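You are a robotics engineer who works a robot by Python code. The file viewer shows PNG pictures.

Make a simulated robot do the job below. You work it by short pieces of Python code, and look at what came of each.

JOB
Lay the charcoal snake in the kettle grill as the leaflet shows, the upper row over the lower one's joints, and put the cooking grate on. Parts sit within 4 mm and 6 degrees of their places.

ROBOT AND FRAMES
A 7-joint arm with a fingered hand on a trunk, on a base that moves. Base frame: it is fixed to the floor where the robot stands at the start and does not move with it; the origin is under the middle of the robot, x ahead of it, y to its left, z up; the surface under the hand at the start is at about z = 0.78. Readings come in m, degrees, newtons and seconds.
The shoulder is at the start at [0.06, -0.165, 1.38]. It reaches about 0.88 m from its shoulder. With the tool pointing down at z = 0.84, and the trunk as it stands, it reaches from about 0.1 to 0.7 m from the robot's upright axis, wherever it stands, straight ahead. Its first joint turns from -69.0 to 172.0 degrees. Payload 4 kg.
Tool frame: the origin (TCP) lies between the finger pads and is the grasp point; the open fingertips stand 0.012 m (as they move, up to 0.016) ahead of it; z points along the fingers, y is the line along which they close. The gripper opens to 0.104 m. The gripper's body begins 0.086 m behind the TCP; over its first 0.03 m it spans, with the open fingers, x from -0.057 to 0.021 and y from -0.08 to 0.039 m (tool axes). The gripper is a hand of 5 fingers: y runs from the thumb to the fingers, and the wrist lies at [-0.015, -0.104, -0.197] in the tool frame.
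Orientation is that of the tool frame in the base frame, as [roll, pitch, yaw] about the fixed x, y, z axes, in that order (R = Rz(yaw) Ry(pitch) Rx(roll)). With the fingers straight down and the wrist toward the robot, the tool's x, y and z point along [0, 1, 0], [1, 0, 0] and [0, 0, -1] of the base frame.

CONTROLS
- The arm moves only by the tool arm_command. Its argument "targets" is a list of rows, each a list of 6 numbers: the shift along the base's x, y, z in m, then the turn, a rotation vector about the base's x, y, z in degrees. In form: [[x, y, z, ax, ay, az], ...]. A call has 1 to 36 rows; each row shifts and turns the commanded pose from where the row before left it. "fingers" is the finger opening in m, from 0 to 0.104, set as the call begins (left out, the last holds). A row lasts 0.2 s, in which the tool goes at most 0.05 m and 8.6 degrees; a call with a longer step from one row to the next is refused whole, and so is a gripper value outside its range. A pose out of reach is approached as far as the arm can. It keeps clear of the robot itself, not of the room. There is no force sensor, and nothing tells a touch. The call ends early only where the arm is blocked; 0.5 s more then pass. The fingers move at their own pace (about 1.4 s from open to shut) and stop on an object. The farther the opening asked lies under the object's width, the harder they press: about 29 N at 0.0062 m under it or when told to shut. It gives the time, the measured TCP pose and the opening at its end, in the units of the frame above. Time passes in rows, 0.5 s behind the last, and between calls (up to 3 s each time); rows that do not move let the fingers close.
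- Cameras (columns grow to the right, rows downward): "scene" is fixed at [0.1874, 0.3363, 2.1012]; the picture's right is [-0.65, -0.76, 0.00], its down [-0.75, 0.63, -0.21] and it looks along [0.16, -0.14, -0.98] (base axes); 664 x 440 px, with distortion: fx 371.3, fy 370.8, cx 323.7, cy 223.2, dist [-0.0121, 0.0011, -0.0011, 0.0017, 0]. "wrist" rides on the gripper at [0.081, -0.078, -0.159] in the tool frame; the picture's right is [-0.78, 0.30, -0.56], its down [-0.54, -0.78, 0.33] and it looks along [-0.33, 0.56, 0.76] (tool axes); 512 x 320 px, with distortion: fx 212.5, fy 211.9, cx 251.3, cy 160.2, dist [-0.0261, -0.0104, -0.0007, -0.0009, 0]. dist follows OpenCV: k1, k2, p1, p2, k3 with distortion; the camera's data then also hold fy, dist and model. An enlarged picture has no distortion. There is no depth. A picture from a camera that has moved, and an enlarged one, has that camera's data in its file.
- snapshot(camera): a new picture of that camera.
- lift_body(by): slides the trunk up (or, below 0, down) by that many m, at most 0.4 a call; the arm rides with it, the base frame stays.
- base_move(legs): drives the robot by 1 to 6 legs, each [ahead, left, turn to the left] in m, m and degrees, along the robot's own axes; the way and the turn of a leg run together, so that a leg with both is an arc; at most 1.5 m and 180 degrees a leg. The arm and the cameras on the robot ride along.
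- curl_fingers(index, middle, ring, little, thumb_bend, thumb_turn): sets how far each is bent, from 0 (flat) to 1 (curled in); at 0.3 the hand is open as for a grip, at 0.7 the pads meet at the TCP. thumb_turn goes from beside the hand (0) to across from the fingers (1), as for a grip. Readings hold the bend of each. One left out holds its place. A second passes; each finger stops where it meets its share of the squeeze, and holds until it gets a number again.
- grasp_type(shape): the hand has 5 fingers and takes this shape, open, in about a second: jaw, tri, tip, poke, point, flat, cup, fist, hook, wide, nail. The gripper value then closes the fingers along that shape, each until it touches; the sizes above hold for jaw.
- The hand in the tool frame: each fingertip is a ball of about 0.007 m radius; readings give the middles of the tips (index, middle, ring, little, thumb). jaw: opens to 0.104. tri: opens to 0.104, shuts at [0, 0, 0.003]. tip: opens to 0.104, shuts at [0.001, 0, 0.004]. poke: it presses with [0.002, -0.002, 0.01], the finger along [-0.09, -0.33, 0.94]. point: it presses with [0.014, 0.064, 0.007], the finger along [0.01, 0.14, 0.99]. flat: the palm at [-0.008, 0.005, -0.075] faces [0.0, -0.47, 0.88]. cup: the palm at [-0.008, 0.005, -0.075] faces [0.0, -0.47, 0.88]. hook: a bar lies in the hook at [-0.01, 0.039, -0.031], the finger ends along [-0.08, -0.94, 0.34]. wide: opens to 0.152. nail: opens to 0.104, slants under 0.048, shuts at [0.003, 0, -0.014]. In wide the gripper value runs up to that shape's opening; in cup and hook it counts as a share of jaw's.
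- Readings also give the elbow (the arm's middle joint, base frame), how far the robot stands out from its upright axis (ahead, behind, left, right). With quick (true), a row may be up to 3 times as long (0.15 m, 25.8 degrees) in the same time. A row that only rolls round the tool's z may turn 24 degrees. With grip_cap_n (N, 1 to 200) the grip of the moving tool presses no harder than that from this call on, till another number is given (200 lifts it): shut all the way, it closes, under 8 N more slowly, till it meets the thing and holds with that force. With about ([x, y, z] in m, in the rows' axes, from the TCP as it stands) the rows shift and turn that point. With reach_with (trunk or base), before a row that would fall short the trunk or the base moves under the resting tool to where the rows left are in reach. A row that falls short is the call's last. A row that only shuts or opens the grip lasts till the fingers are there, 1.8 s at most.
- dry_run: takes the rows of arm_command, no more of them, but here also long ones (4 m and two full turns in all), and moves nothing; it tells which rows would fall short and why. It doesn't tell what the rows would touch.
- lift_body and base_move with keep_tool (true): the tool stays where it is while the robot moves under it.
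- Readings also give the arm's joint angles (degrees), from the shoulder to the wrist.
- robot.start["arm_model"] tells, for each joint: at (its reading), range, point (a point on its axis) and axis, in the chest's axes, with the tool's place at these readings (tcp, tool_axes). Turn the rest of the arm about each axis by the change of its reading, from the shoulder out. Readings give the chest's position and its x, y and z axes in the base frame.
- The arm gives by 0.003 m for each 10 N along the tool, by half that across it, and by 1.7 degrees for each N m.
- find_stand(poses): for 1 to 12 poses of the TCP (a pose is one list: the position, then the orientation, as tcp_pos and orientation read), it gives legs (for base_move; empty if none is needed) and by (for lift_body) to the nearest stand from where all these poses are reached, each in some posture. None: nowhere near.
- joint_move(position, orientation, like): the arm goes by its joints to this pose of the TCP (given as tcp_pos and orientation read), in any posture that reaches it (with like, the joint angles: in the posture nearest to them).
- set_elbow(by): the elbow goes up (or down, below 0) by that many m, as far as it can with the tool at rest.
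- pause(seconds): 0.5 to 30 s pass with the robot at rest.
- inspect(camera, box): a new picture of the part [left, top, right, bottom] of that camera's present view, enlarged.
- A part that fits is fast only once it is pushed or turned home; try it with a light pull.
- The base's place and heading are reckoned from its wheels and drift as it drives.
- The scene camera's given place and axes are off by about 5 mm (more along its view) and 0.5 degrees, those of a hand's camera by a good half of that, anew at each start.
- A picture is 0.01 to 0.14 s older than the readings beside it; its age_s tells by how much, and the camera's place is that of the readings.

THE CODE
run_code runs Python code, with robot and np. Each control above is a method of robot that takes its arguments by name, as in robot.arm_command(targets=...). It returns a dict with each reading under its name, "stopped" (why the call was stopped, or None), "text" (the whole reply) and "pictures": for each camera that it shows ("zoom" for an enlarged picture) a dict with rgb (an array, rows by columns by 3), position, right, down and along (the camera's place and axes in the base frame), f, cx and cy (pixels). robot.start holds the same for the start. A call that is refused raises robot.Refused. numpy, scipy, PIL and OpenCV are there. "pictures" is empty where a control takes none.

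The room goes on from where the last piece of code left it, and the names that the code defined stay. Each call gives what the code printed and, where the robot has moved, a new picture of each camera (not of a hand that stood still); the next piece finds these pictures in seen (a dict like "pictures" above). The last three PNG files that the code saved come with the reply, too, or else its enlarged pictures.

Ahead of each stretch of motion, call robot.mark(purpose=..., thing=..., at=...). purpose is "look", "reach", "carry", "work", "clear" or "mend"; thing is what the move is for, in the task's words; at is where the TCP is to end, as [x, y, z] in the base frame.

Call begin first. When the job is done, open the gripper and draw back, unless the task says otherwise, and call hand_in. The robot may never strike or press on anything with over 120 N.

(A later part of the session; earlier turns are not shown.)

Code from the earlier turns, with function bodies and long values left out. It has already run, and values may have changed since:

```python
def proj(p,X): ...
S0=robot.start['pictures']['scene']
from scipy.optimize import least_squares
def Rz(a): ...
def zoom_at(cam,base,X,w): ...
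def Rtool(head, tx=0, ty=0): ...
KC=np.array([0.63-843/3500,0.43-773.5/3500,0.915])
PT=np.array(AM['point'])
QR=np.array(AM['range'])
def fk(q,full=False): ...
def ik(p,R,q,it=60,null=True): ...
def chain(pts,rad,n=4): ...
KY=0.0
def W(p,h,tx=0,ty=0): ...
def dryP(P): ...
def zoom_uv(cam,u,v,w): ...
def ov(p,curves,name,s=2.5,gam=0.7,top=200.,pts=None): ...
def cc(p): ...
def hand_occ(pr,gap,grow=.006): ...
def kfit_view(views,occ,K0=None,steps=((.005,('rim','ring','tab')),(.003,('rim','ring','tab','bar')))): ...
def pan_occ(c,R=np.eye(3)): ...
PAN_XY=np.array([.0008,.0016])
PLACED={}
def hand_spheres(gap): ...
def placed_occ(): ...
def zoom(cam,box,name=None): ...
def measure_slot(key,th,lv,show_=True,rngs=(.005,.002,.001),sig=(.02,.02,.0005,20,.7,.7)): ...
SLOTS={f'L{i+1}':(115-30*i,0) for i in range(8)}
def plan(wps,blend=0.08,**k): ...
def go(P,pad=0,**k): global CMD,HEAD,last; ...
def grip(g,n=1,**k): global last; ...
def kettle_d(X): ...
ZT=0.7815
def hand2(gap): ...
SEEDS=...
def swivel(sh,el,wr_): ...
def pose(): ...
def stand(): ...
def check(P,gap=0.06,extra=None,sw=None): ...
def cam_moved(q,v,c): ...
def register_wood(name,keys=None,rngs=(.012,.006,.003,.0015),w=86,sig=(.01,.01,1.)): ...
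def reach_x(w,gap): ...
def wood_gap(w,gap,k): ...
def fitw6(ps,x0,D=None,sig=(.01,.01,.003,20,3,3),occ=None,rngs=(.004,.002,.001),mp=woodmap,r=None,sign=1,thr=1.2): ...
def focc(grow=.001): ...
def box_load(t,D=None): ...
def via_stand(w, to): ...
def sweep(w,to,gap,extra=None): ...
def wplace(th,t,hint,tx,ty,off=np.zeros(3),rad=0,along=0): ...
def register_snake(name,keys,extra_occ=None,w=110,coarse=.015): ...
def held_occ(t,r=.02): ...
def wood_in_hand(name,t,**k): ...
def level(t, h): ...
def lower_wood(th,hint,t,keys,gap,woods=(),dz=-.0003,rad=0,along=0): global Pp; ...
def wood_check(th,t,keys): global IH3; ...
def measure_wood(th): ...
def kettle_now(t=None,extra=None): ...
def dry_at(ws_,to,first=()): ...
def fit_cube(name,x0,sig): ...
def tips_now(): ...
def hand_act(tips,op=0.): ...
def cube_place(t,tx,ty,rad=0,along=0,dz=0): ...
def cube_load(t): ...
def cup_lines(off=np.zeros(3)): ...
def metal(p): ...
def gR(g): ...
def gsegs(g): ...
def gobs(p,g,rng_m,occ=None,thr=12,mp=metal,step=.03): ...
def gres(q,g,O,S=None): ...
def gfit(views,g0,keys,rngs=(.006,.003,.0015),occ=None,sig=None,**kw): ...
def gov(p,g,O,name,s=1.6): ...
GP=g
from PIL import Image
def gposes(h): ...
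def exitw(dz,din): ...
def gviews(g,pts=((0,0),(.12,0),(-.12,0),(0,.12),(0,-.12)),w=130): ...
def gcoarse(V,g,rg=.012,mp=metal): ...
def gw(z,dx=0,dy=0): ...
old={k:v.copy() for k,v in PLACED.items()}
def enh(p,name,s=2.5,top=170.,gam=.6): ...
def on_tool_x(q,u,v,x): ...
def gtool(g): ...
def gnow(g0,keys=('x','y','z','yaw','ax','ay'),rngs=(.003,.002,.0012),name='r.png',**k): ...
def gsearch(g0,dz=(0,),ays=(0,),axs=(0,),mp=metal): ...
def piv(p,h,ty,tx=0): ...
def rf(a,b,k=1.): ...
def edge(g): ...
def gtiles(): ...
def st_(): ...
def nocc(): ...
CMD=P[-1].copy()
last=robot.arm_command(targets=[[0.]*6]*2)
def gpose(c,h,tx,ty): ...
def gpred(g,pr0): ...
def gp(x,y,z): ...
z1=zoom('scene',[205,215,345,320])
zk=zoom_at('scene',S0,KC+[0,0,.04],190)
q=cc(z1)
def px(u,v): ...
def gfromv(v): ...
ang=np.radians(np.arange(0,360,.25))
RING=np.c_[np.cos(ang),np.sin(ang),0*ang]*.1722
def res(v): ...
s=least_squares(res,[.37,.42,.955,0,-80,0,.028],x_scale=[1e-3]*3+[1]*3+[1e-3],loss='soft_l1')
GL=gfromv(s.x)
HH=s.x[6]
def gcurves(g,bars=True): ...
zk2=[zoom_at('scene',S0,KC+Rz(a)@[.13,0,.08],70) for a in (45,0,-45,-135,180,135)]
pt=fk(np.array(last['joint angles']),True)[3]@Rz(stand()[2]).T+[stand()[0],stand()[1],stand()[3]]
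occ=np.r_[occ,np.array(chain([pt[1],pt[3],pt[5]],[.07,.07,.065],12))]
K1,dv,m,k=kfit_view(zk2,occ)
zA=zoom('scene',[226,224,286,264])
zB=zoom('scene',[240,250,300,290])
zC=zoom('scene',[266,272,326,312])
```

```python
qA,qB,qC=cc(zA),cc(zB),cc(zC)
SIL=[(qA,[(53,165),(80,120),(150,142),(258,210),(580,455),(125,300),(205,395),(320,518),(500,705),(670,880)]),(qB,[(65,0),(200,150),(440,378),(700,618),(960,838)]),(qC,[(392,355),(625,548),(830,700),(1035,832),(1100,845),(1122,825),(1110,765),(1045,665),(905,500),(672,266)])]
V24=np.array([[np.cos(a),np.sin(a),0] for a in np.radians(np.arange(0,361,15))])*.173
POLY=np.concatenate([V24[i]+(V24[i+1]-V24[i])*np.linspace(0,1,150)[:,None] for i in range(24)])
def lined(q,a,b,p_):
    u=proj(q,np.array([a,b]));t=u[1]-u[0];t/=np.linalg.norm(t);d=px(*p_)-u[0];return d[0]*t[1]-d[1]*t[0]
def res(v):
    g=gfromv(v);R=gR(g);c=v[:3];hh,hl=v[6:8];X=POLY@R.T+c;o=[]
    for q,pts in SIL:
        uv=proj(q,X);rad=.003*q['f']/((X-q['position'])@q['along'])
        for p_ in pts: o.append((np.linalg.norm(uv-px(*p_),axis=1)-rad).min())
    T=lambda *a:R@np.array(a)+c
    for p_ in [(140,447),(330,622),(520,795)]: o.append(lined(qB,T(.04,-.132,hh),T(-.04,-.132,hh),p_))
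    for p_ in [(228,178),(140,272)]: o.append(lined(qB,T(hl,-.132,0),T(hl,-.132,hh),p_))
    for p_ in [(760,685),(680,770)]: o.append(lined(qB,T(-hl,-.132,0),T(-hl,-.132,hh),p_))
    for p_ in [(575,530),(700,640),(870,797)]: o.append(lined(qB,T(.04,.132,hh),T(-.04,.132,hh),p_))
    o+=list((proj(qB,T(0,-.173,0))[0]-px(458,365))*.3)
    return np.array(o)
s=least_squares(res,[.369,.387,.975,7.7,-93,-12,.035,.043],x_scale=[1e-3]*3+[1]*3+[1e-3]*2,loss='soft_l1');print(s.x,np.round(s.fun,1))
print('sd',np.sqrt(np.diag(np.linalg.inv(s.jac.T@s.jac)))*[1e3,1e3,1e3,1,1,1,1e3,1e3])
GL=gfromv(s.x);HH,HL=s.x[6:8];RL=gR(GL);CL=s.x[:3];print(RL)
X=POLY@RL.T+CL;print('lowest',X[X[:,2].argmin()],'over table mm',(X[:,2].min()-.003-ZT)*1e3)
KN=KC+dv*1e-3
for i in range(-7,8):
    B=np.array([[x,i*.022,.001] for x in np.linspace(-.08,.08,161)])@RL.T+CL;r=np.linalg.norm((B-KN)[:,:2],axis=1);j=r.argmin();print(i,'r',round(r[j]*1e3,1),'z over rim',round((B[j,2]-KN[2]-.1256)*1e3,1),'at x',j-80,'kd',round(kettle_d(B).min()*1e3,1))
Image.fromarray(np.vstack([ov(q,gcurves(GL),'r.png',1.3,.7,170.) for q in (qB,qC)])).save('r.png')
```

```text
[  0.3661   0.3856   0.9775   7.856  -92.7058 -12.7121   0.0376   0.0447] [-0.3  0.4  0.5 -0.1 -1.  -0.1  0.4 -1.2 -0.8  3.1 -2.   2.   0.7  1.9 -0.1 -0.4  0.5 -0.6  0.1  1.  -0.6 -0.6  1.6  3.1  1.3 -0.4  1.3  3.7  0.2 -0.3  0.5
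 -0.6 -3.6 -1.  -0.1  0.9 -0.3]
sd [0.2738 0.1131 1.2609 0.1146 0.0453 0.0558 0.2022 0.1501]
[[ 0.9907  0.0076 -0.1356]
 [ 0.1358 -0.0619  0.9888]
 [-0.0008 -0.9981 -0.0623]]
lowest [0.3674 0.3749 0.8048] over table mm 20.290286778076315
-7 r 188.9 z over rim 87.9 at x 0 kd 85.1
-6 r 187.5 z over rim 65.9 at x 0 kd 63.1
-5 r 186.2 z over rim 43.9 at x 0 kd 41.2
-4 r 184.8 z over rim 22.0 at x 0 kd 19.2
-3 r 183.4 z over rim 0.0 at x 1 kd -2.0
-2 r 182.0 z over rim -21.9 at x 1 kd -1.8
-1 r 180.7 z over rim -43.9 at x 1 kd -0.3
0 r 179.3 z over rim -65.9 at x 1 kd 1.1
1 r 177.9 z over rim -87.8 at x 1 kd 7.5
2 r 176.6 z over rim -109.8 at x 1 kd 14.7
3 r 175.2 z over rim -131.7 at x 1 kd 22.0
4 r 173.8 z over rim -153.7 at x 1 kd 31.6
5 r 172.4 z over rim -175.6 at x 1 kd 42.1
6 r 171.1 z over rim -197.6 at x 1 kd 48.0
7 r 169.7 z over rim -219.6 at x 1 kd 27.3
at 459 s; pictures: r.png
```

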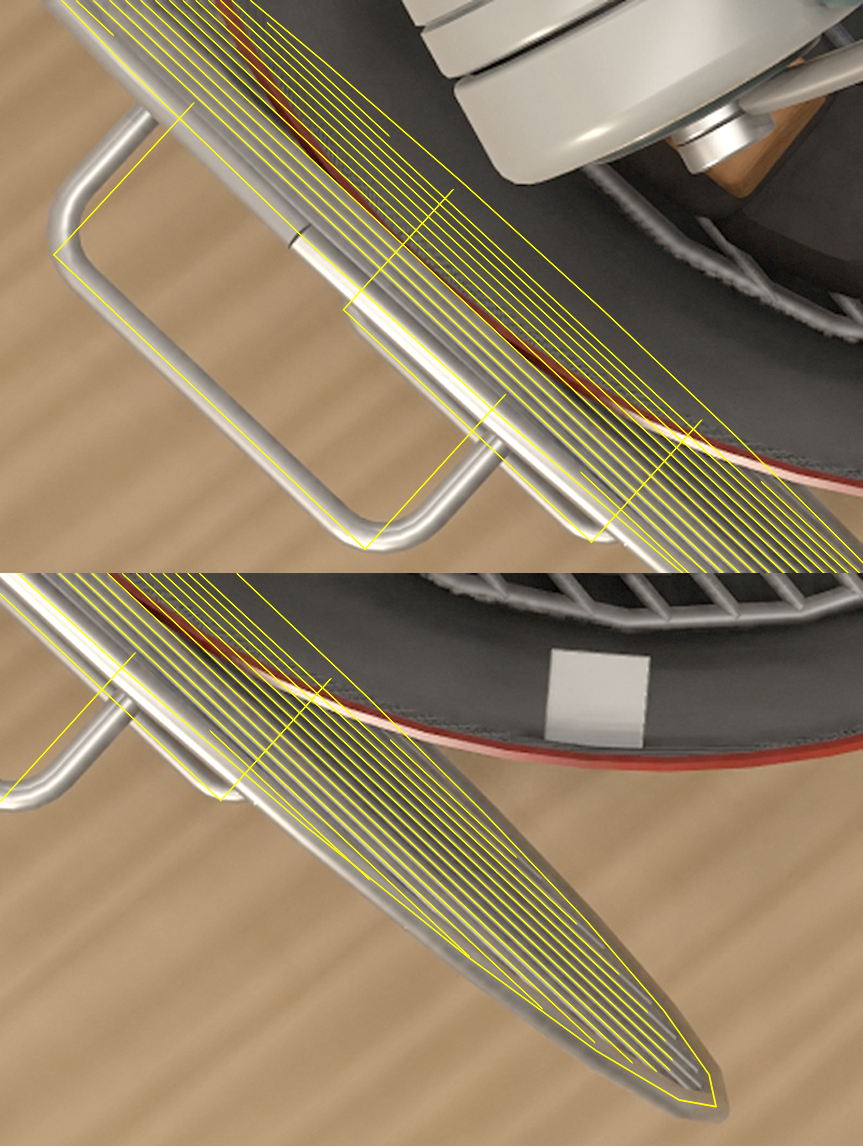

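```python
print(SEEDS,PT)
HB=np.array([0,.132,HH]);H0=CL+RL@HB;PSI=np.degrees(np.arctan2(RL[1,0],RL[0,0]));print(H0,PSI)
print(np.round(hand_spheres(.02)[-14:],3))
```

```text
[array([  80.,   30., -115.,   85., -100.,   95.,  -20.]), array([  80.,   60., -120.,  120., -140.,   85.,  -40.]), array([  60.,   70.,  -70.,  120., -140.,   70., -100.]), array([  80.,    0., -100.,   50., -100.,  100.,  -20.])] [[ 0.0575 -0.0909  0.0003]
 [ 0.0575 -0.1609  0.0005]
 [ 0.094  -0.2497 -0.034 ]
 [ 0.1977 -0.4491 -0.1147]
 [ 0.2539 -0.3634 -0.095 ]
 [ 0.3341 -0.168  -0.0429]
 [ 0.3673 -0.1682 -0.0867]]
[0.362  0.4146 0.8434] 7.804865893227269
[[-0.017 -0.045 -0.125  0.027]
 [-0.038  0.018 -0.09   0.021]
 [-0.037  0.002 -0.099  0.022]
 [-0.036 -0.014 -0.108  0.024]
 [-0.035 -0.029 -0.116  0.026]
 [-0.033 -0.045 -0.125  0.027]
 [-0.014 -0.072 -0.153  0.042]
 [-0.014 -0.104 -0.197  0.056]
 [ 0.02  -0.085 -0.172  0.01 ]
 [ 0.035 -0.086 -0.172  0.01 ]
 [ 0.05  -0.086 -0.172  0.01 ]
 [ 0.065 -0.087 -0.172  0.01 ]
 [ 0.08  -0.088 -0.172  0.01 ]
 [ 0.085 -0.087 -0.17   0.023]]
at 459 s; pictures: none, as the robot has not moved
```

```python
EZ=np.array([0,0,1.]);ER=Rz(PSI)@[0,1,0];EX=Rz(PSI)@[1,0,0]
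CR=KN+.183*ER+[0,0,.1256]
def gstate(beta,over=0.):
    b=np.radians(beta);ey=ER*np.cos(b)-EZ*np.sin(b);n=ER*np.sin(b)+EZ*np.cos(b);bar=CR-over*ER+.002*EZ
    return bar+.066*ey-.001*n,np.c_[EX,ey,n]
def gflat(e): return KN+e*ER+[0,0,.1286],np.c_[EX,ER,EZ]
DISC=np.array([[x,y,0] for x in np.arange(-.17,.171,.017) for y in np.arange(-.17,.171,.017) if np.hypot(x,y)<.173]+list(POLY[::50]))
HUP=np.array([[x,-.132,HH] for x in np.linspace(-.045,.045,7)]+[[x,-.132,h] for x in(-.045,.045) for h in (.01,.02,.03)])
def gclear(S,st,pts=None):
    X=(np.r_[DISC,HUP] if pts is None else pts)@st[1].T+st[0];return (np.linalg.norm(S[:,None,:3]-X[None],axis=2).min(1)-S[:,3]-.003).min()
def hw(st,fam,al): return W(st[0]+st[1]@HB,90*fam+PSI,al*fam,0)
def handS(w,gap=.02): S=hand_spheres(gap).copy();S[:,:3]=S[:,:3]@Rtool(*w[3:]).T+w[:3];return S
def armS(q,st): pt=fk(q,True)[3]@Rz(st[2]).T+[st[0],st[1],st[3]];return np.array(chain([pt[1],pt[3],pt[5]],[.058,.062,.045],8))
print(gstate(93.6)[0],CL)
for fam in (1,-1):
    for al in (35,45,55,65,75):
        S=handS(hw(gstate(93.6),fam,al),.03);print(fam,al,'hand to grate',round(gclear(S,gstate(93.6))*1e3),'to table',round((S[:,2]-S[:,3]).min()*1e3-ZT*1e3))
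def evalst(st,seq,sws=(-30,-15,0,15,30,45)):
    Rb_=Rz(st[2]);out=[]
    for w,gs_ in seq:
        p=Rb_.T@(w[:3]-[st[0],st[1],st[3]]);R=Rb_.T@Rtool(*w[3:]);d=np.linalg.norm(p+R@[-.0145,-.104,-.197]-PT[1])
        if d>.65: out.append((-99,0,0,None));continue
        best=(-99,0,0,None)
        for sd in SEEDS[:3]:
            q,e=ik(p,R,sd,40)
            if e<.002:
                mm=np.minimum(q-QR[:,0],QR[:,1]-q);mm[3]=QR[3,1]-q[3]
                if mm.min()>best[0]:
                    S=armS(q,st);best=(mm.min(),min(gclear(S,gs_),(kettle_d(S[:,:3])-S[:,3]).min()),swivel(*fk(q,True)[3][[1,3,5]])[0],q)
        out.append(best)
    return out
def mkseq(fam,a0,a1):
    return [(hw(gstate(b),fam,a1+(a0-a1)*b/93.6),gstate(b)) for b in (93.6,45,0)]+[(hw(gflat(.09),fam,a1),gflat(.09)),(W(gflat(.09)[0],90*fam+PSI),gflat(.09)),(W(KN+[0,0,.11],90*fam),gflat(0))]
for fam,a0,a1 in ((1,65,0),(-1,50,-10)):
    sq=mkseq(fam,a0,a1)
    for st in [stand(),(-.07,.445,11,1.2),(-.07,.445,30,1.25),(-.12,.6,0,1.25),(-.12,.6,-20,1.25),(-.125,.7,-10,1.25),(-.125,.7,-35,1.25)]:
        print(fam,np.round(st,2),' | '.join(f'{m:.0f}/{c*100:.0f}/sw{s:.0f}' for m,c,s,q in evalst(st,sq)))
```

```text
[0.3667 0.3852 0.9794] [0.3661 0.3856 0.9775]
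1 35 hand to grate -15 to table 41
1 45 hand to grate 8 to table 39
1 55 hand to grate 11 to table 37
1 65 hand to grate 14 to table 35
1 75 hand to grate 18 to table 28
-1 35 hand to grate 9 to table 41
-1 45 hand to grate 10 to table 38
-1 55 hand to grate 13 to table 36
-1 65 hand to grate 16 to table -3
-1 75 hand to grate 19 to table -42
1 [-0.07  0.44 11.44  1.3 ] 7/-4/sw-10 | 4/-2/sw-20 | 14/19/sw27 | 26/16/sw5 | 33/11/sw4 | 40/10/sw8
1 [-0.07  0.44 11.    1.2 ] -99/0/sw0 | -99/0/sw0 | 22/17/sw29 | 28/13/sw4 | 33/10/sw-2 | 38/9/sw-2
1 [-0.07  0.44 30.    1.25] -99/0/sw0 | -99/0/sw0 | -99/0/sw0 | -99/0/sw0 | -99/0/sw0 | -99/0/sw0
1 [-0.12  0.6   0.    1.25] 21/-5/sw3 | 20/3/sw1 | 38/16/sw8 | 41/17/sw1 | 31/11/sw2 | 28/10/sw4
1 [ -0.12   0.6  -20.     1.25] 24/-4/sw4 | 29/3/sw-9 | 40/16/sw4 | 40/18/sw5 | 29/11/sw5 | 25/10/sw6
1 [ -0.12   0.7  -10.     1.25] 28/-2/sw7 | 34/6/sw3 | 47/17/sw5 | 31/17/sw3 | 20/11/sw7 | -99/0/sw0
1 [ -0.12   0.7  -35.     1.25] 20/2/sw3 | 23/8/sw-6 | 31/17/sw1 | 27/18/sw8 | -99/0/sw0 | -99/0/sw0
-1 [-0.07  0.44 11.44  1.3 ] -99/0/sw0 | 5/11/sw30 | 22/20/sw31 | 21/20/sw25 | 13/15/sw22 | 10/13/sw16
-1 [-0.07  0.44 11.    1.2 ] -99/0/sw0 | 7/11/sw42 | 19/17/sw40 | 17/17/sw31 | 10/15/sw26 | 4/13/sw16
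-1 [-0.07  0.44 30.    1.25] -99/0/sw0 | 10/12/sw36 | 19/19/sw29 | 10/18/sw17 | -99/0/sw0 | 4/13/sw12
-1 [-0.12  0.6   0.    1.25] -99/0/sw0 | 11/14/sw38 | 22/20/sw32 | 17/20/sw22 | 13/15/sw16 | 15/13/sw13
-1 [ -0.12   0.6  -20.     1.25] -99/0/sw0 | 1/13/sw30 | 17/20/sw35 | 23/20/sw29 | 21/15/sw25 | 21/13/sw21
-1 [ -0.12   0.7  -10.     1.25] -99/0/sw0 | 12/16/sw37 | 22/20/sw30 | 19/20/sw19 | 20/15/sw14 | 23/13/sw13
-1 [ -0.12   0.7  -35.     1.25] 2/8/sw26 | 1/16/sw26 | 15/20/sw32 | 26/20/sw26 | 27/15/sw22 | 29/13/sw18
at 459 s; pictures: none, as the robot has not moved
```

```python
G0=gstate(93.6)
for al in (25,30,35,40,45):
    S=handS(hw(G0,-1,al),.03);X=DISC@G0[1].T+G0[0];d=np.linalg.norm(S[:,None,:3]-X[None],axis=2).min(1)-S[:,3]-.003;print(al,round(d.min()*1e3),d.argmin(),np.round(hand_spheres(.03)[d.argmin()],3))
import itertools
res_=[]
for fam,als in ((-1,(35,45)),(1,(75,85))):
  for al in als:
    sq=[(hw(G0,fam,al),G0)];o=[]
    for y,yw,z in itertools.product((.5,.6,.7,.8),(-45,-30,-15,0,15),(1.1,1.2,1.3)):
        st=(-.07 if y<.52 else -.125,y,yw,z);m,c,s_,q=evalst(st,sq)[0]
        if m>0: o.append((min(m,c*300),m,c,s_,st,np.round(q).astype(int)))
    o.sort(key=lambda t:-t[0]);print(fam,al)
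    for t in o[:4]+[t for t in o if t[4][1]<.65][:2]: print('    ',f'{t[1]:.0f}/{t[2]*100:.0f}/sw{t[3]:.0f}',t[4],t[5])
```

```text
25 6 23 [-0.009  0.038 -0.037  0.01 ]
30 9 21 [-0.009  0.03  -0.017  0.008]
35 9 19 [-0.009  0.022  0.004  0.007]
40 10 19 [-0.009  0.022  0.004  0.007]
45 10 19 [-0.009  0.022  0.004  0.007]
-1 35
     15/7/sw33 (-0.125, 0.8, -15, 1.3) [  73   17 -132   72 -142  100  -30]
     15/10/sw29 (-0.125, 0.8, -30, 1.3) [  70   -1 -132   59 -144   96  -38]
     13/7/sw34 (-0.125, 0.8, -30, 1.2) [  86    3 -132   77 -136  102  -38]
     13/5/sw35 (-0.125, 0.8, 0, 1.3) [  72   35 -130   82 -141  102  -24]
     4/1/sw26 (-0.125, 0.6, -15, 1.3) [  69   -8 -133   62 -127  111  -25]
     6/1/sw49 (-0.125, 0.6, -15, 1.1) [ 106   -9 -137   91  -98  109  -21]
-1 45
     11/12/sw31 (-0.125, 0.8, -30, 1.3) [  65   -6 -136   51 -148  100  -38]
     10/9/sw36 (-0.125, 0.8, -15, 1.3) [  69   11 -136   64 -143  105  -29]
     8/10/sw38 (-0.125, 0.8, -45, 1.1) [  93  -15 -131   74 -137  106  -45]
     8/8/sw37 (-0.125, 0.8, -30, 1.2) [  82   -2 -137   73 -139  107  -35]
     1/1/sw54 (-0.125, 0.6, 0, 1.1) [ 105    1 -146   97  -93  114  -11]
     0/0/sw39 (-0.125, 0.6, 15, 1.3) [  71   17 -139   75 -112  115   -6]
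1 75
     28/7/sw11 (-0.125, 0.8, -30, 1.3) [  68    5 -112   58 -134   77  125]
     17/7/sw14 (-0.125, 0.8, -45, 1.1) [  89   -6 -107   69 -120   89  117]
     29/5/sw13 (-0.125, 0.8, -30, 1.2) [  80   11 -111   74 -127   86  126]
     29/5/sw13 (-0.125, 0.8, -15, 1.3) [  68   26 -109   72 -135   80  133]
     7/1/sw-0 (-0.125, 0.6, -30, 1.3) [  62  -16 -112   51 -133   90  135]
     23/-2/sw5 (-0.125, 0.6, -15, 1.3) [  66    2 -111   66 -129   92  145]
1 85
     23/10/sw15 (-0.125, 0.8, -30, 1.3) [  66    0 -118   53 -138   80  131]
     25/6/sw17 (-0.125, 0.8, -15, 1.3) [  67   20 -115   67 -139   84  138]
     25/6/sw17 (-0.125, 0.8, -30, 1.2) [  79    7 -116   71 -132   90  131]
     14/8/sw18 (-0.125, 0.8, -45, 1.1) [  88   -9 -113   69 -126   92  122]
     1/4/sw1 (-0.125, 0.6, -30, 1.3) [  58  -22 -116   42 -139   92  135]
     19/-1/sw8 (-0.125, 0.6, -15, 1.3) [  64   -4 -115   58 -132   96  146]
at 459 s; pictures: none, as the robot has not moved
```

```python
HU=np.array([0,-.132,HH]);H1=CL+RL@HU;print(H1)
BT=np.array([0,-.0005,-.0015])   # where the handle's bar lies in the hand
def hw1(p,psi,al): return W(np.array(p)-Rtool(-270+psi,al,0)@BT,-270+psi,al,0)
GN=(CL,RL)
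for al in (20,25,30,35,40):
    o=[]
    for back in (0,.01,.02,.04,.06):
        w=hw1(H1,PSI,al);w[:3]-=Rtool(*w[3:])[:,2]*back;S=hand2(.018).copy();S[:,:3]=S[:,:3]@Rtool(*w[3:]).T+w[:3];o.append(round(gclear(S,GN,np.r_[DISC,POLY[::10]])*1e3))
    print(al,o)
ER0=Rz(KY)@[0,1,0];CR0=KN+.183*ER0+[0,0,.1256]
def harc(beta,s=.228):
    b=np.radians(beta);ey=ER0*np.cos(b)-EZ*np.sin(b);n=ER0*np.sin(b)+EZ*np.cos(b);return CR0-s*ey+(HH+.001)*n
key=[hw1(H1,PSI,30),hw1(harc(90)+[0,.012,0],KY,30),hw1(harc(60),KY,20),hw1(harc(30),KY,7),hw1(harc(0),KY,-5),hw1(KN+[0,-.132,.1075+HH],KY,-5)]
s=stand()
for z in (1.30,1.40):
    st=(s[0],s[1],s[2],z);print(z)
    for w in key:
        Rb_=Rz(st[2]);p=Rb_.T@(w[:3]-[st[0],st[1],st[3]]);R=Rb_.T@Rtool(*w[3:]);q,e=ik(p,R,np.array([90,30,-110,100,-120,90,130.]),60)
        print('   ',np.round(w,3),np.round(q).astype(int),round(e,4),'sw',round(swivel(*fk(q,True)[3][[1,3,5]])[0]))
```

```text
[0.36   0.4309 1.1069]
20 [1, 4, 8, 19, 31]
25 [4, 7, 12, 24, 36]
30 [7, 11, 17, 28, 40]
35 [9, 14, 20, 32, 44]
40 [12, 18, 23, 35, 49]
1.3
    [   0.36     0.431    1.105 -262.195   30.       0.   ] [ 107   42 -106  115  -78   74  163] 0.0 sw 13
    [   0.39     0.442    1.27  -269.818   30.       0.   ] [ 135   34 -117   98  -51   80  156] 0.0 sw 27
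    [   0.391    0.311    1.258 -269.818   20.       0.   ] [ 126   62 -103  106  -59   89  147] 0.0 sw 1
    [   0.391    0.214    1.189 -269.818    7.       0.   ] [100  83 -84 106 -60  87 127] 0.0 sw -9
    [   0.391    0.165    1.08  -269.818   -5.       0.   ] [ 77  91 -83  98 -49  73 100] 0.0 sw 4
    [   0.391    0.078    1.061 -269.818   -5.       0.   ] [ 75  92 -85  85 -46  81  86] 0.0 sw 8
1.4
    [   0.36     0.431    1.105 -262.195   30.       0.   ] [  72   43  -82  114 -101   85  163] 0.0 sw -8
    [   0.39     0.442    1.27  -269.818   30.       0.   ] [ 123   36 -116  106  -64   72  162] 0.0 sw 24
    [   0.391    0.311    1.258 -269.818   20.       0.   ] [107  67 -96 113 -71  81 148] 0.0 sw 0
    [   0.391    0.214    1.189 -269.818    7.       0.   ] [ 83  85 -83 108 -65  74 121] 0.0 sw 0
    [   0.391    0.165    1.08  -269.818   -5.       0.   ] [ 64  87 -85  94 -47  62  89] 0.0 sw 15
    [   0.391    0.078    1.061 -269.818   -5.       0.   ] [ 62  87 -88  79 -41  70  74] 0.0 sw 20
at 459 s; pictures: none, as the robot has not moved
```

```python
AL0=33.
wG=hw1(H1,PSI,AL0)
def back_(w,d): o=w.copy();o[:3]-=Rtool(*w[3:])[:,2]*d;return o
wH=back_(wG,.04)
wps=[W([.385,.25,1.19],-150,5,2),W([.365,.39,1.225],-225,20,0),back_(wG,.10),wH]
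P=plan(wps,blend=.06,v=.04,w=8.3,v0=.4,vend=.25);print(len(P),dryP(P))
q=np.array(last['joint angles']);st=stand();Rb_=Rz(st[2])
for w in P[::2].tolist()+[P[-1].tolist()]:
    w=np.array(w);q,e=ik(Rb_.T@(w[:3]-[st[0],st[1],st[3]]),Rb_.T@Rtool(*w[3:]),q,20)
    S=np.r_[handS(w,.06),armS(q,st)];print(np.round(w,2),np.round(q).astype(int),'grate',round(gclear(S,GN)*1e3),'kettle',round((kettle_d(S[:,:3])-S[:,3]).min()*1e3))
print(dryP(np.array([CMD]+wps+[wG]+key[1:])))
```

```text
25 ok
[  0.39   0.21   1.06 -90.47  -0.55   5.65] [ 111   61 -125  125 -106  106  -15] grate 70 kettle 128
[   0.39    0.22    1.09 -103.67    0.68    4.84] [ 116   58 -125  120  -93  108   -7] grate 91 kettle 131
[   0.39    0.23    1.12 -119.55    2.16    3.87] [ 122   55 -127  114  -79  109    3] grate 116 kettle 140
[   0.39    0.24    1.16 -135.42    3.81    2.95] [ 126   53 -127  108  -67  110   14] grate 120 kettle 154
[   0.38    0.26    1.18 -151.24    5.95    2.2 ] [ 127   53 -125  104  -58  110   28] grate 117 kettle 166
[   0.38    0.28    1.2  -167.      8.55    1.59] [ 126   53 -120  103  -51  108   44] grate 105 kettle 163
[   0.38    0.31    1.21 -182.7    11.54    1.13] [ 124   54 -115  104  -48  103   62] grate 76 kettle 153
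[   0.37    0.34    1.21 -198.36   14.69    0.71] [ 122   53 -109  106  -48   96   81] grate 52 kettle 149
[   0.37    0.37    1.22 -213.97   18.12    0.35] [ 121   52 -106  108  -51   90  100] grate 44 kettle 149
[   0.36    0.4     1.22 -229.45   22.09    0.1 ] [ 120   48 -104  110  -55   84  121] grate 50 kettle 150
[   0.36    0.44    1.21 -244.69   26.88    0.  ] [ 122   41 -107  111  -60   78  141] grate 61 kettle 152
[   0.35    0.47    1.18 -259.63   32.1     0.  ] [ 125   31 -115  110  -61   71  159] grate 50 kettle 145
[   0.36    0.45    1.14 -262.2    33.      0.  ] [ 123   33 -119  112  -66   67  162] grate 14 kettle 106
[   0.36    0.45    1.14 -262.2    33.      0.  ] [ 123   33 -119  112  -66   67  162] grate 14 kettle 106
ok
at 459 s; pictures: scene, wrist
```

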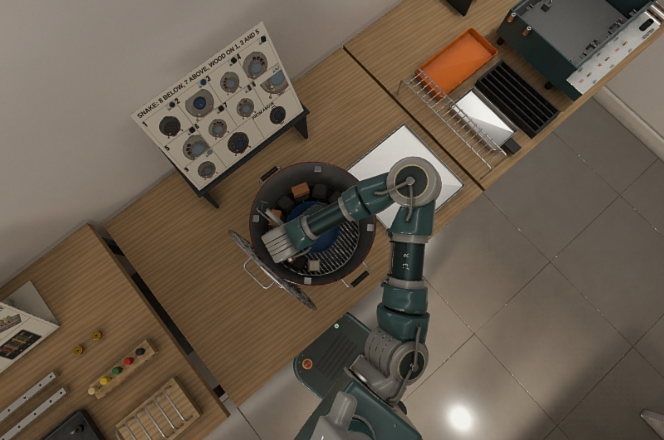

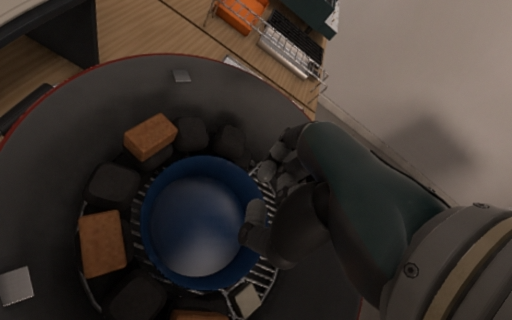

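```python
print('wrist',kettle_now(),'scene',dv)
robot.mark(purpose='mend',thing='cooking grate',at=[float(x) for x in wG[:3]])
last=robot.grasp_type(shape='tri')
go(P,fingers=.018);print(last['fingertips'])
```

```text
kettle seen off by [ 0.7 -0.5 -0.1] 0.11 113
wrist [ 0.0007 -0.0005 -0.0001] scene [ 0.1 -0.8 -0.1]
t 465.9 pose [   0.3577    0.4515    1.137  -262.2774   32.8044    0.2037] gap 0.0182 q [ 135   24 -135  113  -54   55  155] err [ 0.7 -0.6 -1.9 -0.1 -0.2  0.2] 24 rows 
[[0.0096, 0.0157, 0.0037], [-0.0088, 0.0158, 0.0036], [-0.0249, -0.0071, -0.0562], [-0.0355, -0.0078, -0.0619], [0.0005, -0.0178, 0.0034]]
at 466 s; pictures: scene, wrist, 2270_zoom.png, 2271_zoom.png, 2272_zoom.png
```

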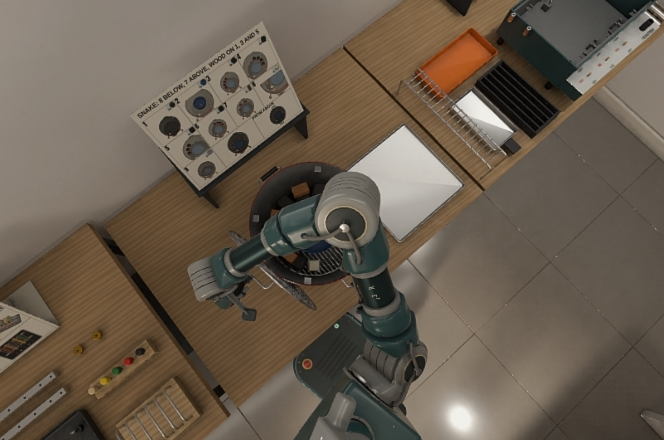

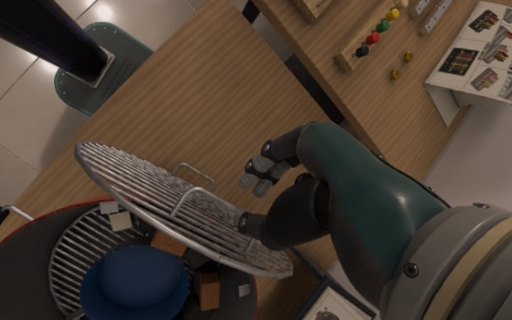

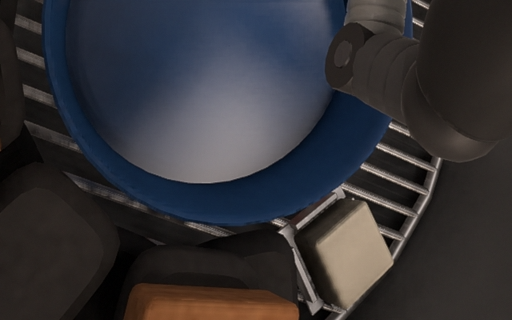

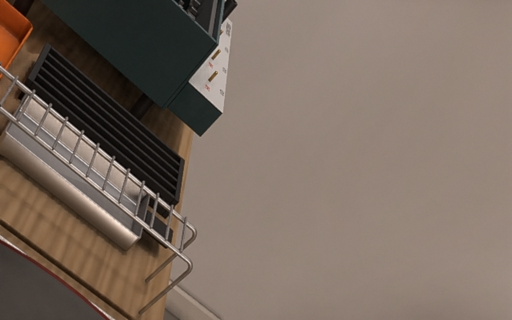

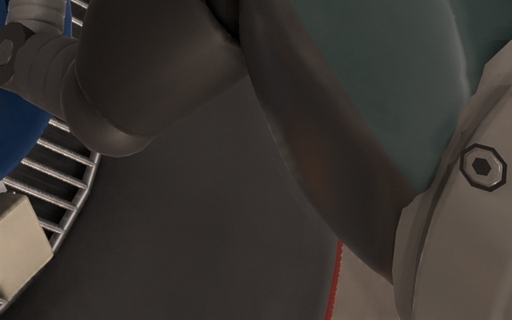

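```python
def gcurves(g,bars=True):
    R=gR(g);c=np.array([g['x'],g['y'],g['z']]);L=[np.array([a,b]) for k,a,b in gsegs(g) if k=='ring' or bars]
    for sy in (1,-1):
        H=np.array([[HL,.132*sy,0],[HL,.132*sy,HH],[-HL,.132*sy,HH],[-HL,.132*sy,0]])@R.T+c;L+=[H[i:i+2] for i in range(3)]
    return L
zh=zoom_uv('wrist',215,200,130);qh=cc(zh);enh(zh,'a.png',2.5,130.,.7);ov(qh,gcurves(GL,False),'b.png',2.5,.7,130.)
zr=zoom_uv('wrist',185,205,250);qr=cc(zr);ov(qr,gcurves(GL,False),'c.png',2.5,.7,130.)
```

```text
at 466 s; pictures: a.png, b.png, c.png
```

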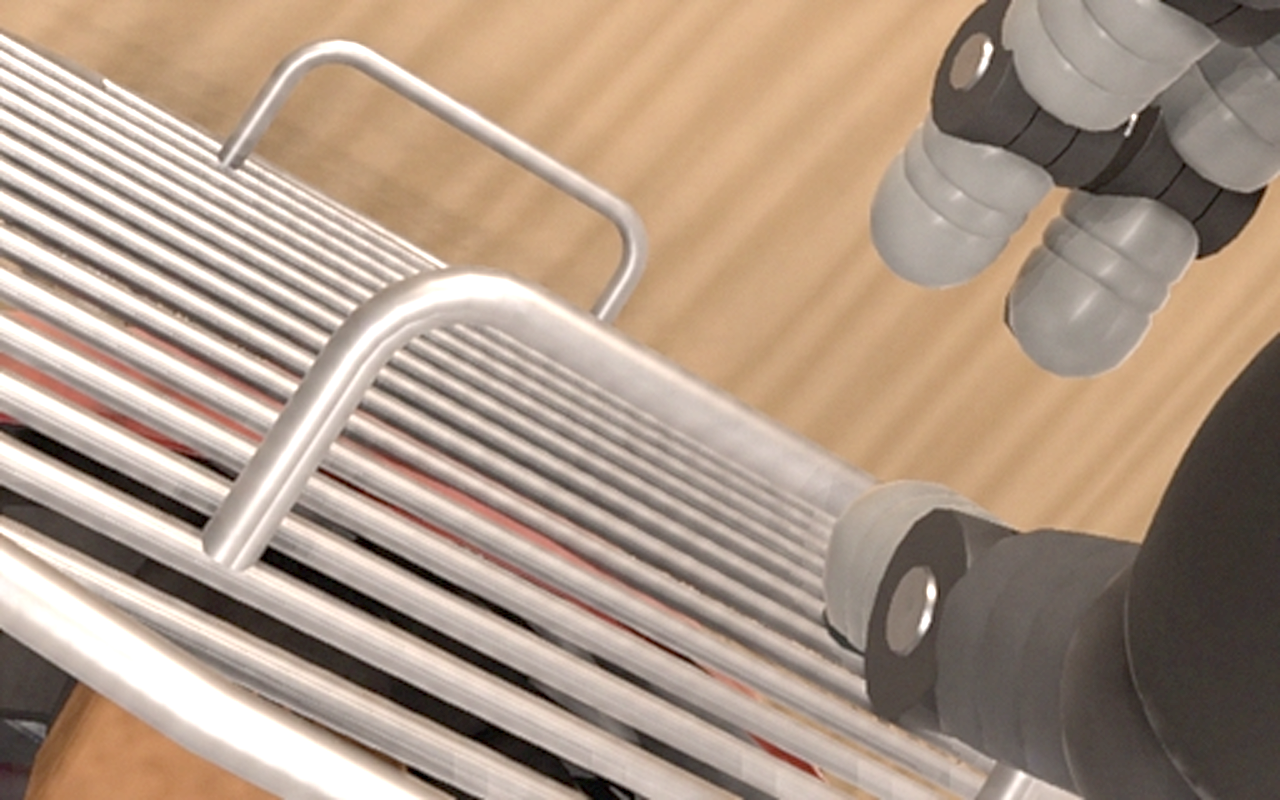

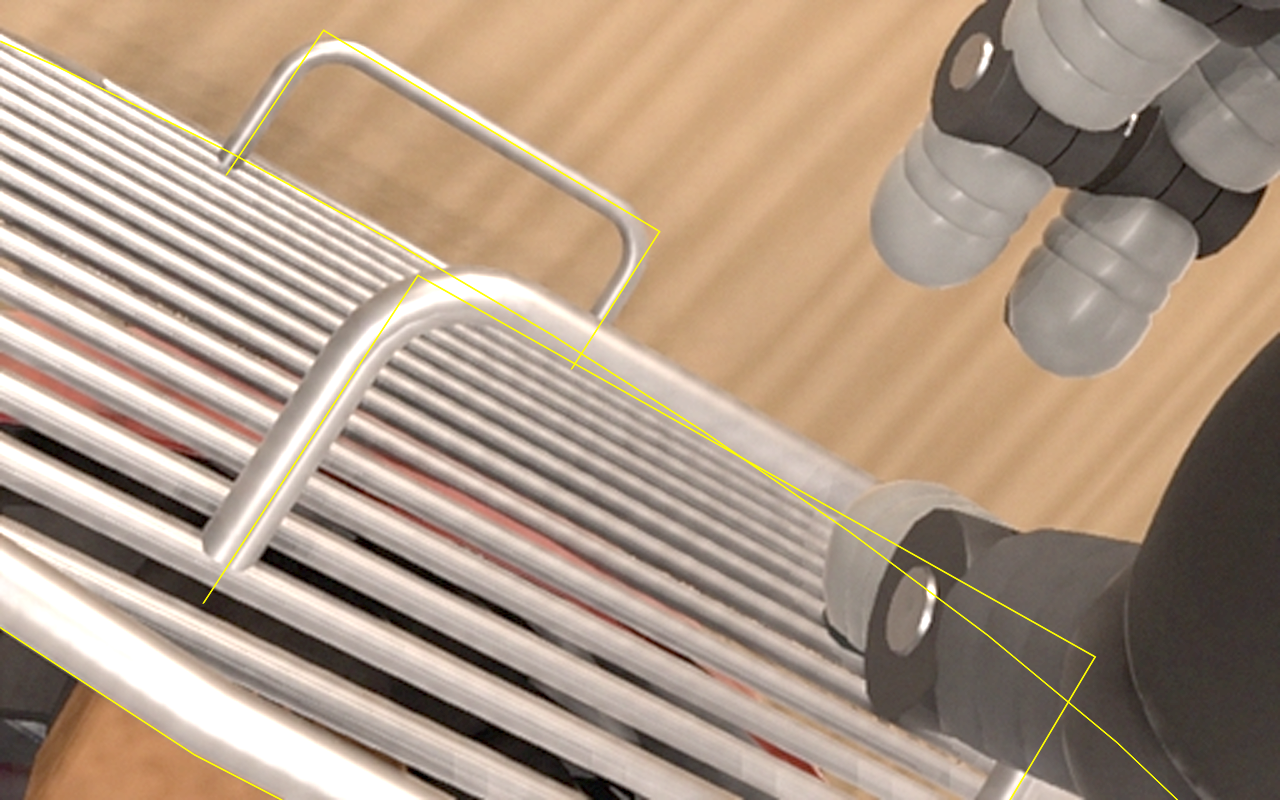

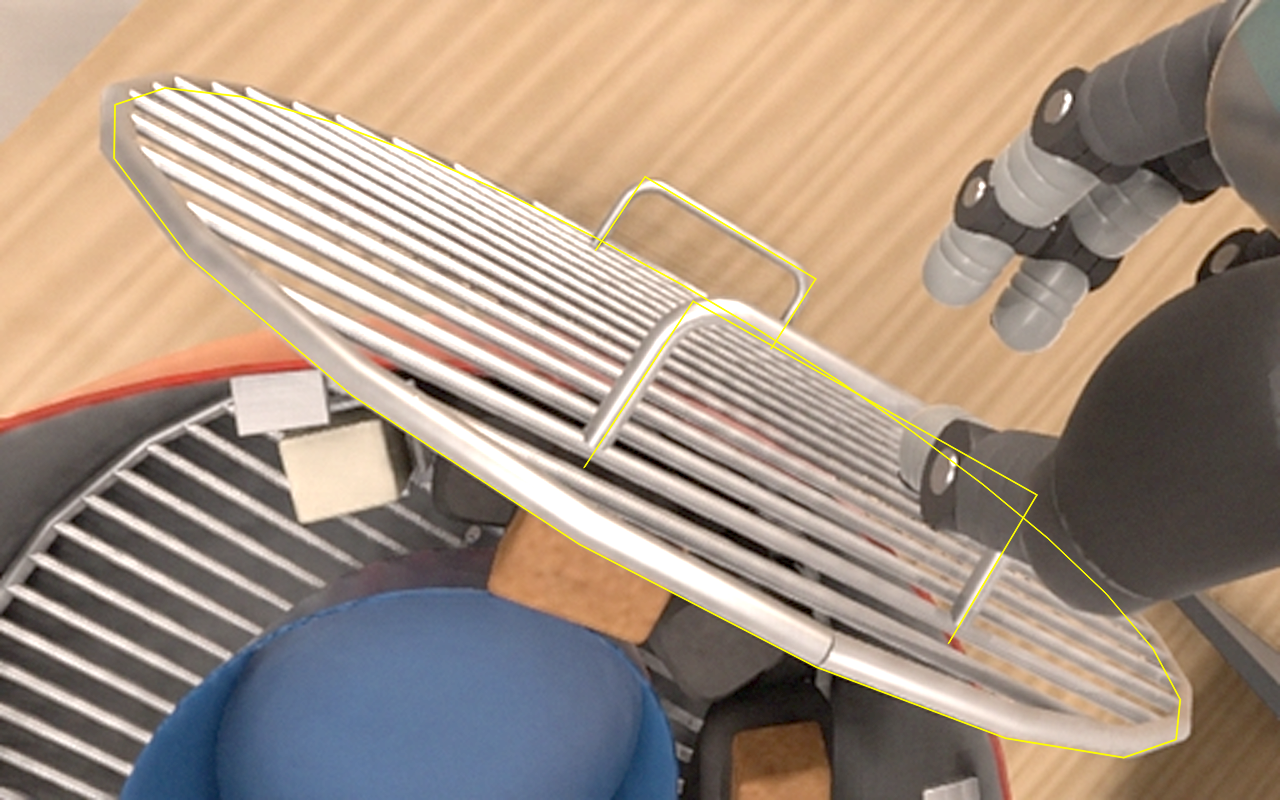

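```python
def px5(u,v): return np.array([(u+.5)/2.5-.5,(v+.5)/2.5-.5])
def lined5(q,a,b,p_):
    u=proj(q,np.array([a,b]));t=u[1]-u[0];t/=np.linalg.norm(t);d=px5(*p_)-u[0];return d[0]*t[1]-d[1]*t[0]
v0=np.array([GL[k] for k in('x','y','z','yaw','ax','ay')])
def res(v):
    g=gfromv(v);R=gR(g);c=v[:3];T=lambda *a:R@np.array(a)+c;o=[];hh=v[6]
    for p_ in [(530,314),(685,405),(845,500)]: o.append(lined5(qh,T(.04,-.132,hh),T(-.04,-.132,hh),p_))
    for p_ in [(232,550),(300,430),(345,358)]: o.append(lined5(qh,T(-HL,-.132,0),T(-HL,-.132,hh),p_))
    for p_ in [(958,622),(993,560)]: o.append(lined5(qr,T(HL,-.132,0),T(HL,-.132,hh),p_)*1.5)
    for p_ in [(375,66),(490,133),(610,203)]: o.append(lined5(qh,T(.04,.132,hh),T(-.04,.132,hh),p_))
    for p_ in [(232,160),(283,82)]: o.append(lined5(qh,T(-HL,.132,0),T(-HL,.132,hh),p_))
    for p_ in [(603,315),(628,270)]: o.append(lined5(qh,T(HL,.132,0),T(HL,.132,hh),p_))
    uv=proj(qr,POLY@R.T+c)
    for p_ in [(113,125),(150,192),(265,303),(345,372),(470,450),(590,525),(710,589),(920,688),(1070,733),(1160,735),(1182,705),(140,87)]: o.append(np.linalg.norm(uv-px5(*p_),axis=1).min()*1.5)
    o+=list((proj(qr,T(0,-.173,0))[0]-px5(826,650))*1.5)
    o+=list((v[3:6]-v0[3:6])/.3)+[(hh-HH)/.001]
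    return np.array(o)
s=least_squares(res,np.r_[v0,HH],x_scale=[1e-3]*3+[1]*3+[1e-3],loss='soft_l1');print((s.x-np.r_[v0,HH])*[1e3,1e3,1e3,1,1,1,1e3],np.round(s.fun,1))
print('sd',np.sqrt(np.diag(np.linalg.inv(s.jac.T@s.jac)))*[1e3,1e3,1e3,1,1,1,1e3])
GW=gfromv(s.x);HW=s.x[:3]+gR(GW)@[0,-.132,s.x[6]];p0,R0=pose();print('handle in tool mm',R0.T@(HW-p0)*1e3,'axis',R0.T@gR(GW)[:,0])
ov(qh,gcurves(GW,True),'b.png',2.5,.7,130.)
print('kettle from here');occ=np.r_[hand_occ(pose(),.02),pan_occ(KC+np.r_[PAN_XY,.051]),placed_occ(),np.c_[DISC@RL.T+CL,np.full(len(DISC),.014)]]
print(kfit_view([zoom_uv('wrist',u,v,130) for u,v in((60,235),(60,280),(150,280),(230,280))],occ,steps=((.007,('rim','ring','tab')),(.004,('rim','ring','tab')),(.003,('rim','ring','tab','bar'))))[1:])
```

```text
[-1.3488  1.6995  0.9673  0.0397 -0.5432 -0.1967 -1.106 ] [-1.   0.1  1.7 -2.3  1.1  1.7 -0.   0.7  0.5 -0.  -0.6 -0.6 -0.2 -0.5  0.7  0.   0.3  0.3  1.5  0.7  1.7  0.8  0.8  0.1  0.1  0.5  0.2 -2.2 -0.7  0.1 -1.8
 -0.7 -1.1]
sd [0.1696 0.3048 0.3491 0.1178 0.09   0.154  0.2816]
handle in tool mm [ 1.6882  0.3493 34.9539] axis [-1.      0.0005 -0.0043]
kettle from here
(array([-0.5,  0.5, -0.7]), np.float64(0.15), 124)
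at 466 s; pictures: b.png
```

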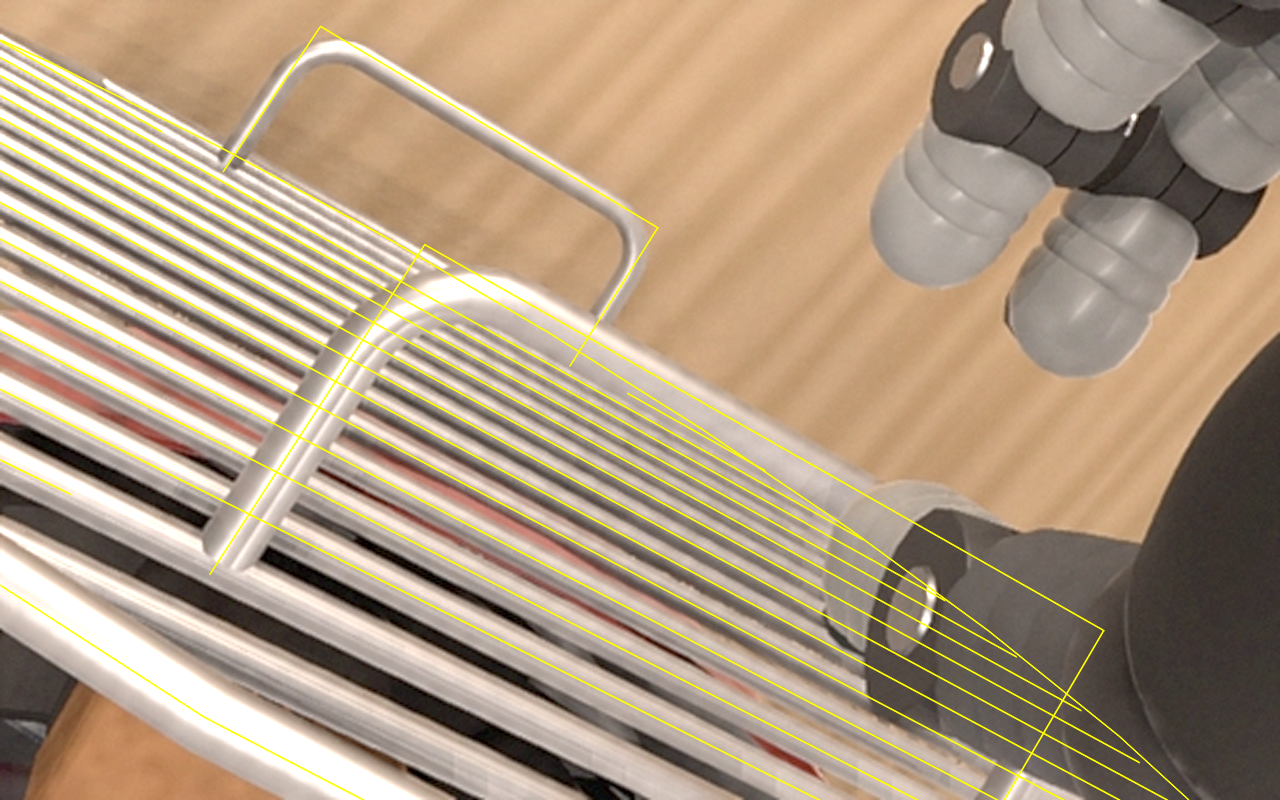

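```python
HH=.0366;HU=np.array([0,-.132,HH])
wG=CMD.copy();wG[:3]+=R0@[.0017,-.001,.0365]
P=plan([wG],v=.012,v0=.4,vend=.2);print(len(P),dryP(P));go(P)
p0,R0=pose();print('handle in tool mm',R0.T@(HW-p0)*1e3)
zh=zoom_uv('wrist',230,200,130);qh=cc(zh);ov(qh,gcurves(GW,False),'b.png',2.5,.7,130.)
```

```text
6 ok
t 467.9 pose [   0.3588    0.4315    1.1082 -262.268    32.7635    0.2141] gap 0.0182 q [ 134   26 -139  116  -58   51  155] err [ 0.7  0.1 -0.5 -0.1 -0.2  0.2] 5 rows 
handle in tool mm [ 0.1348  1.4978 -0.0316]
at 468 s; pictures: scene, wrist, b.png
```

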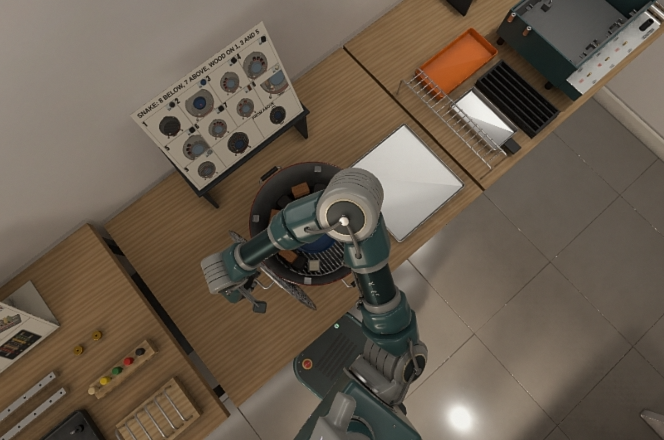

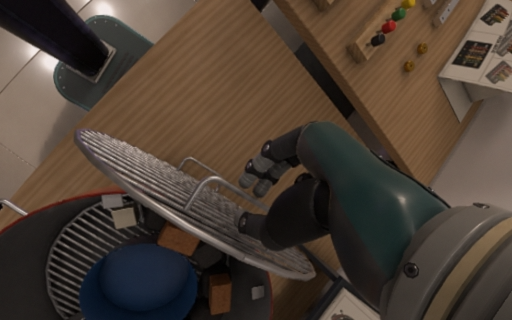

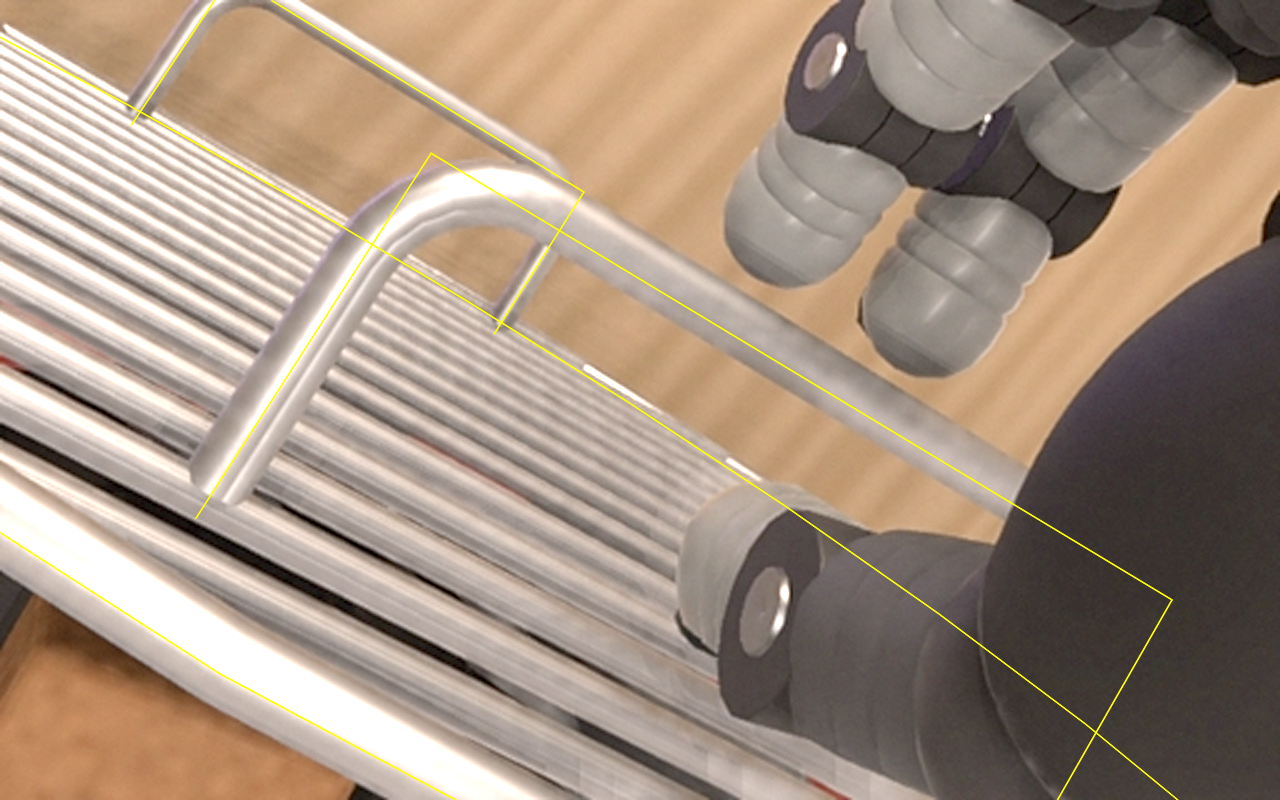

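```python
w=CMD.copy();w[:3]+=R0@[0,.0004,.0025];go(np.array([CMD,w]))
grip(0.,4);st_()
p0,R0=pose();print('handle was at, in tool mm',R0.T@(HW-p0)*1e3)
zh=zoom_uv('wrist',230,200,130);qh=cc(zh);ov(qh,gcurves(GW,False),'b.png',2.5,.7,130.)
```

```text
t 468.6 pose [   0.3577    0.4315    1.1059 -262.2836   32.8335    0.2648] gap 0.0182 q [ 134   26 -139  116  -58   50  155] err [-0.6  1.  -0.4 -0.1 -0.1  0.2] 1 rows 
t 471.4 gap 0.0001 err [ 0.2 -0.5 -0.7 -0.1  0.1  0.2] tips [0.0109, 0.0032, 0.0028] [-0.0093, 0.0003, 0.0013] [0.0026, 0.0051, -0.0021] 
    471.4 gap 0.0001 tips [10.9  3.2  2.8] [-9.3  0.3  1.3] [ 2.6  5.1 -2.1] dist-gap -3.5 [0.71, 0.73, 1.0, 1.0, 0.77, 1.0]
handle was at, in tool mm [-0.4453  1.0704 -2.9938]
at 471 s; pictures: scene, wrist, b.png
```

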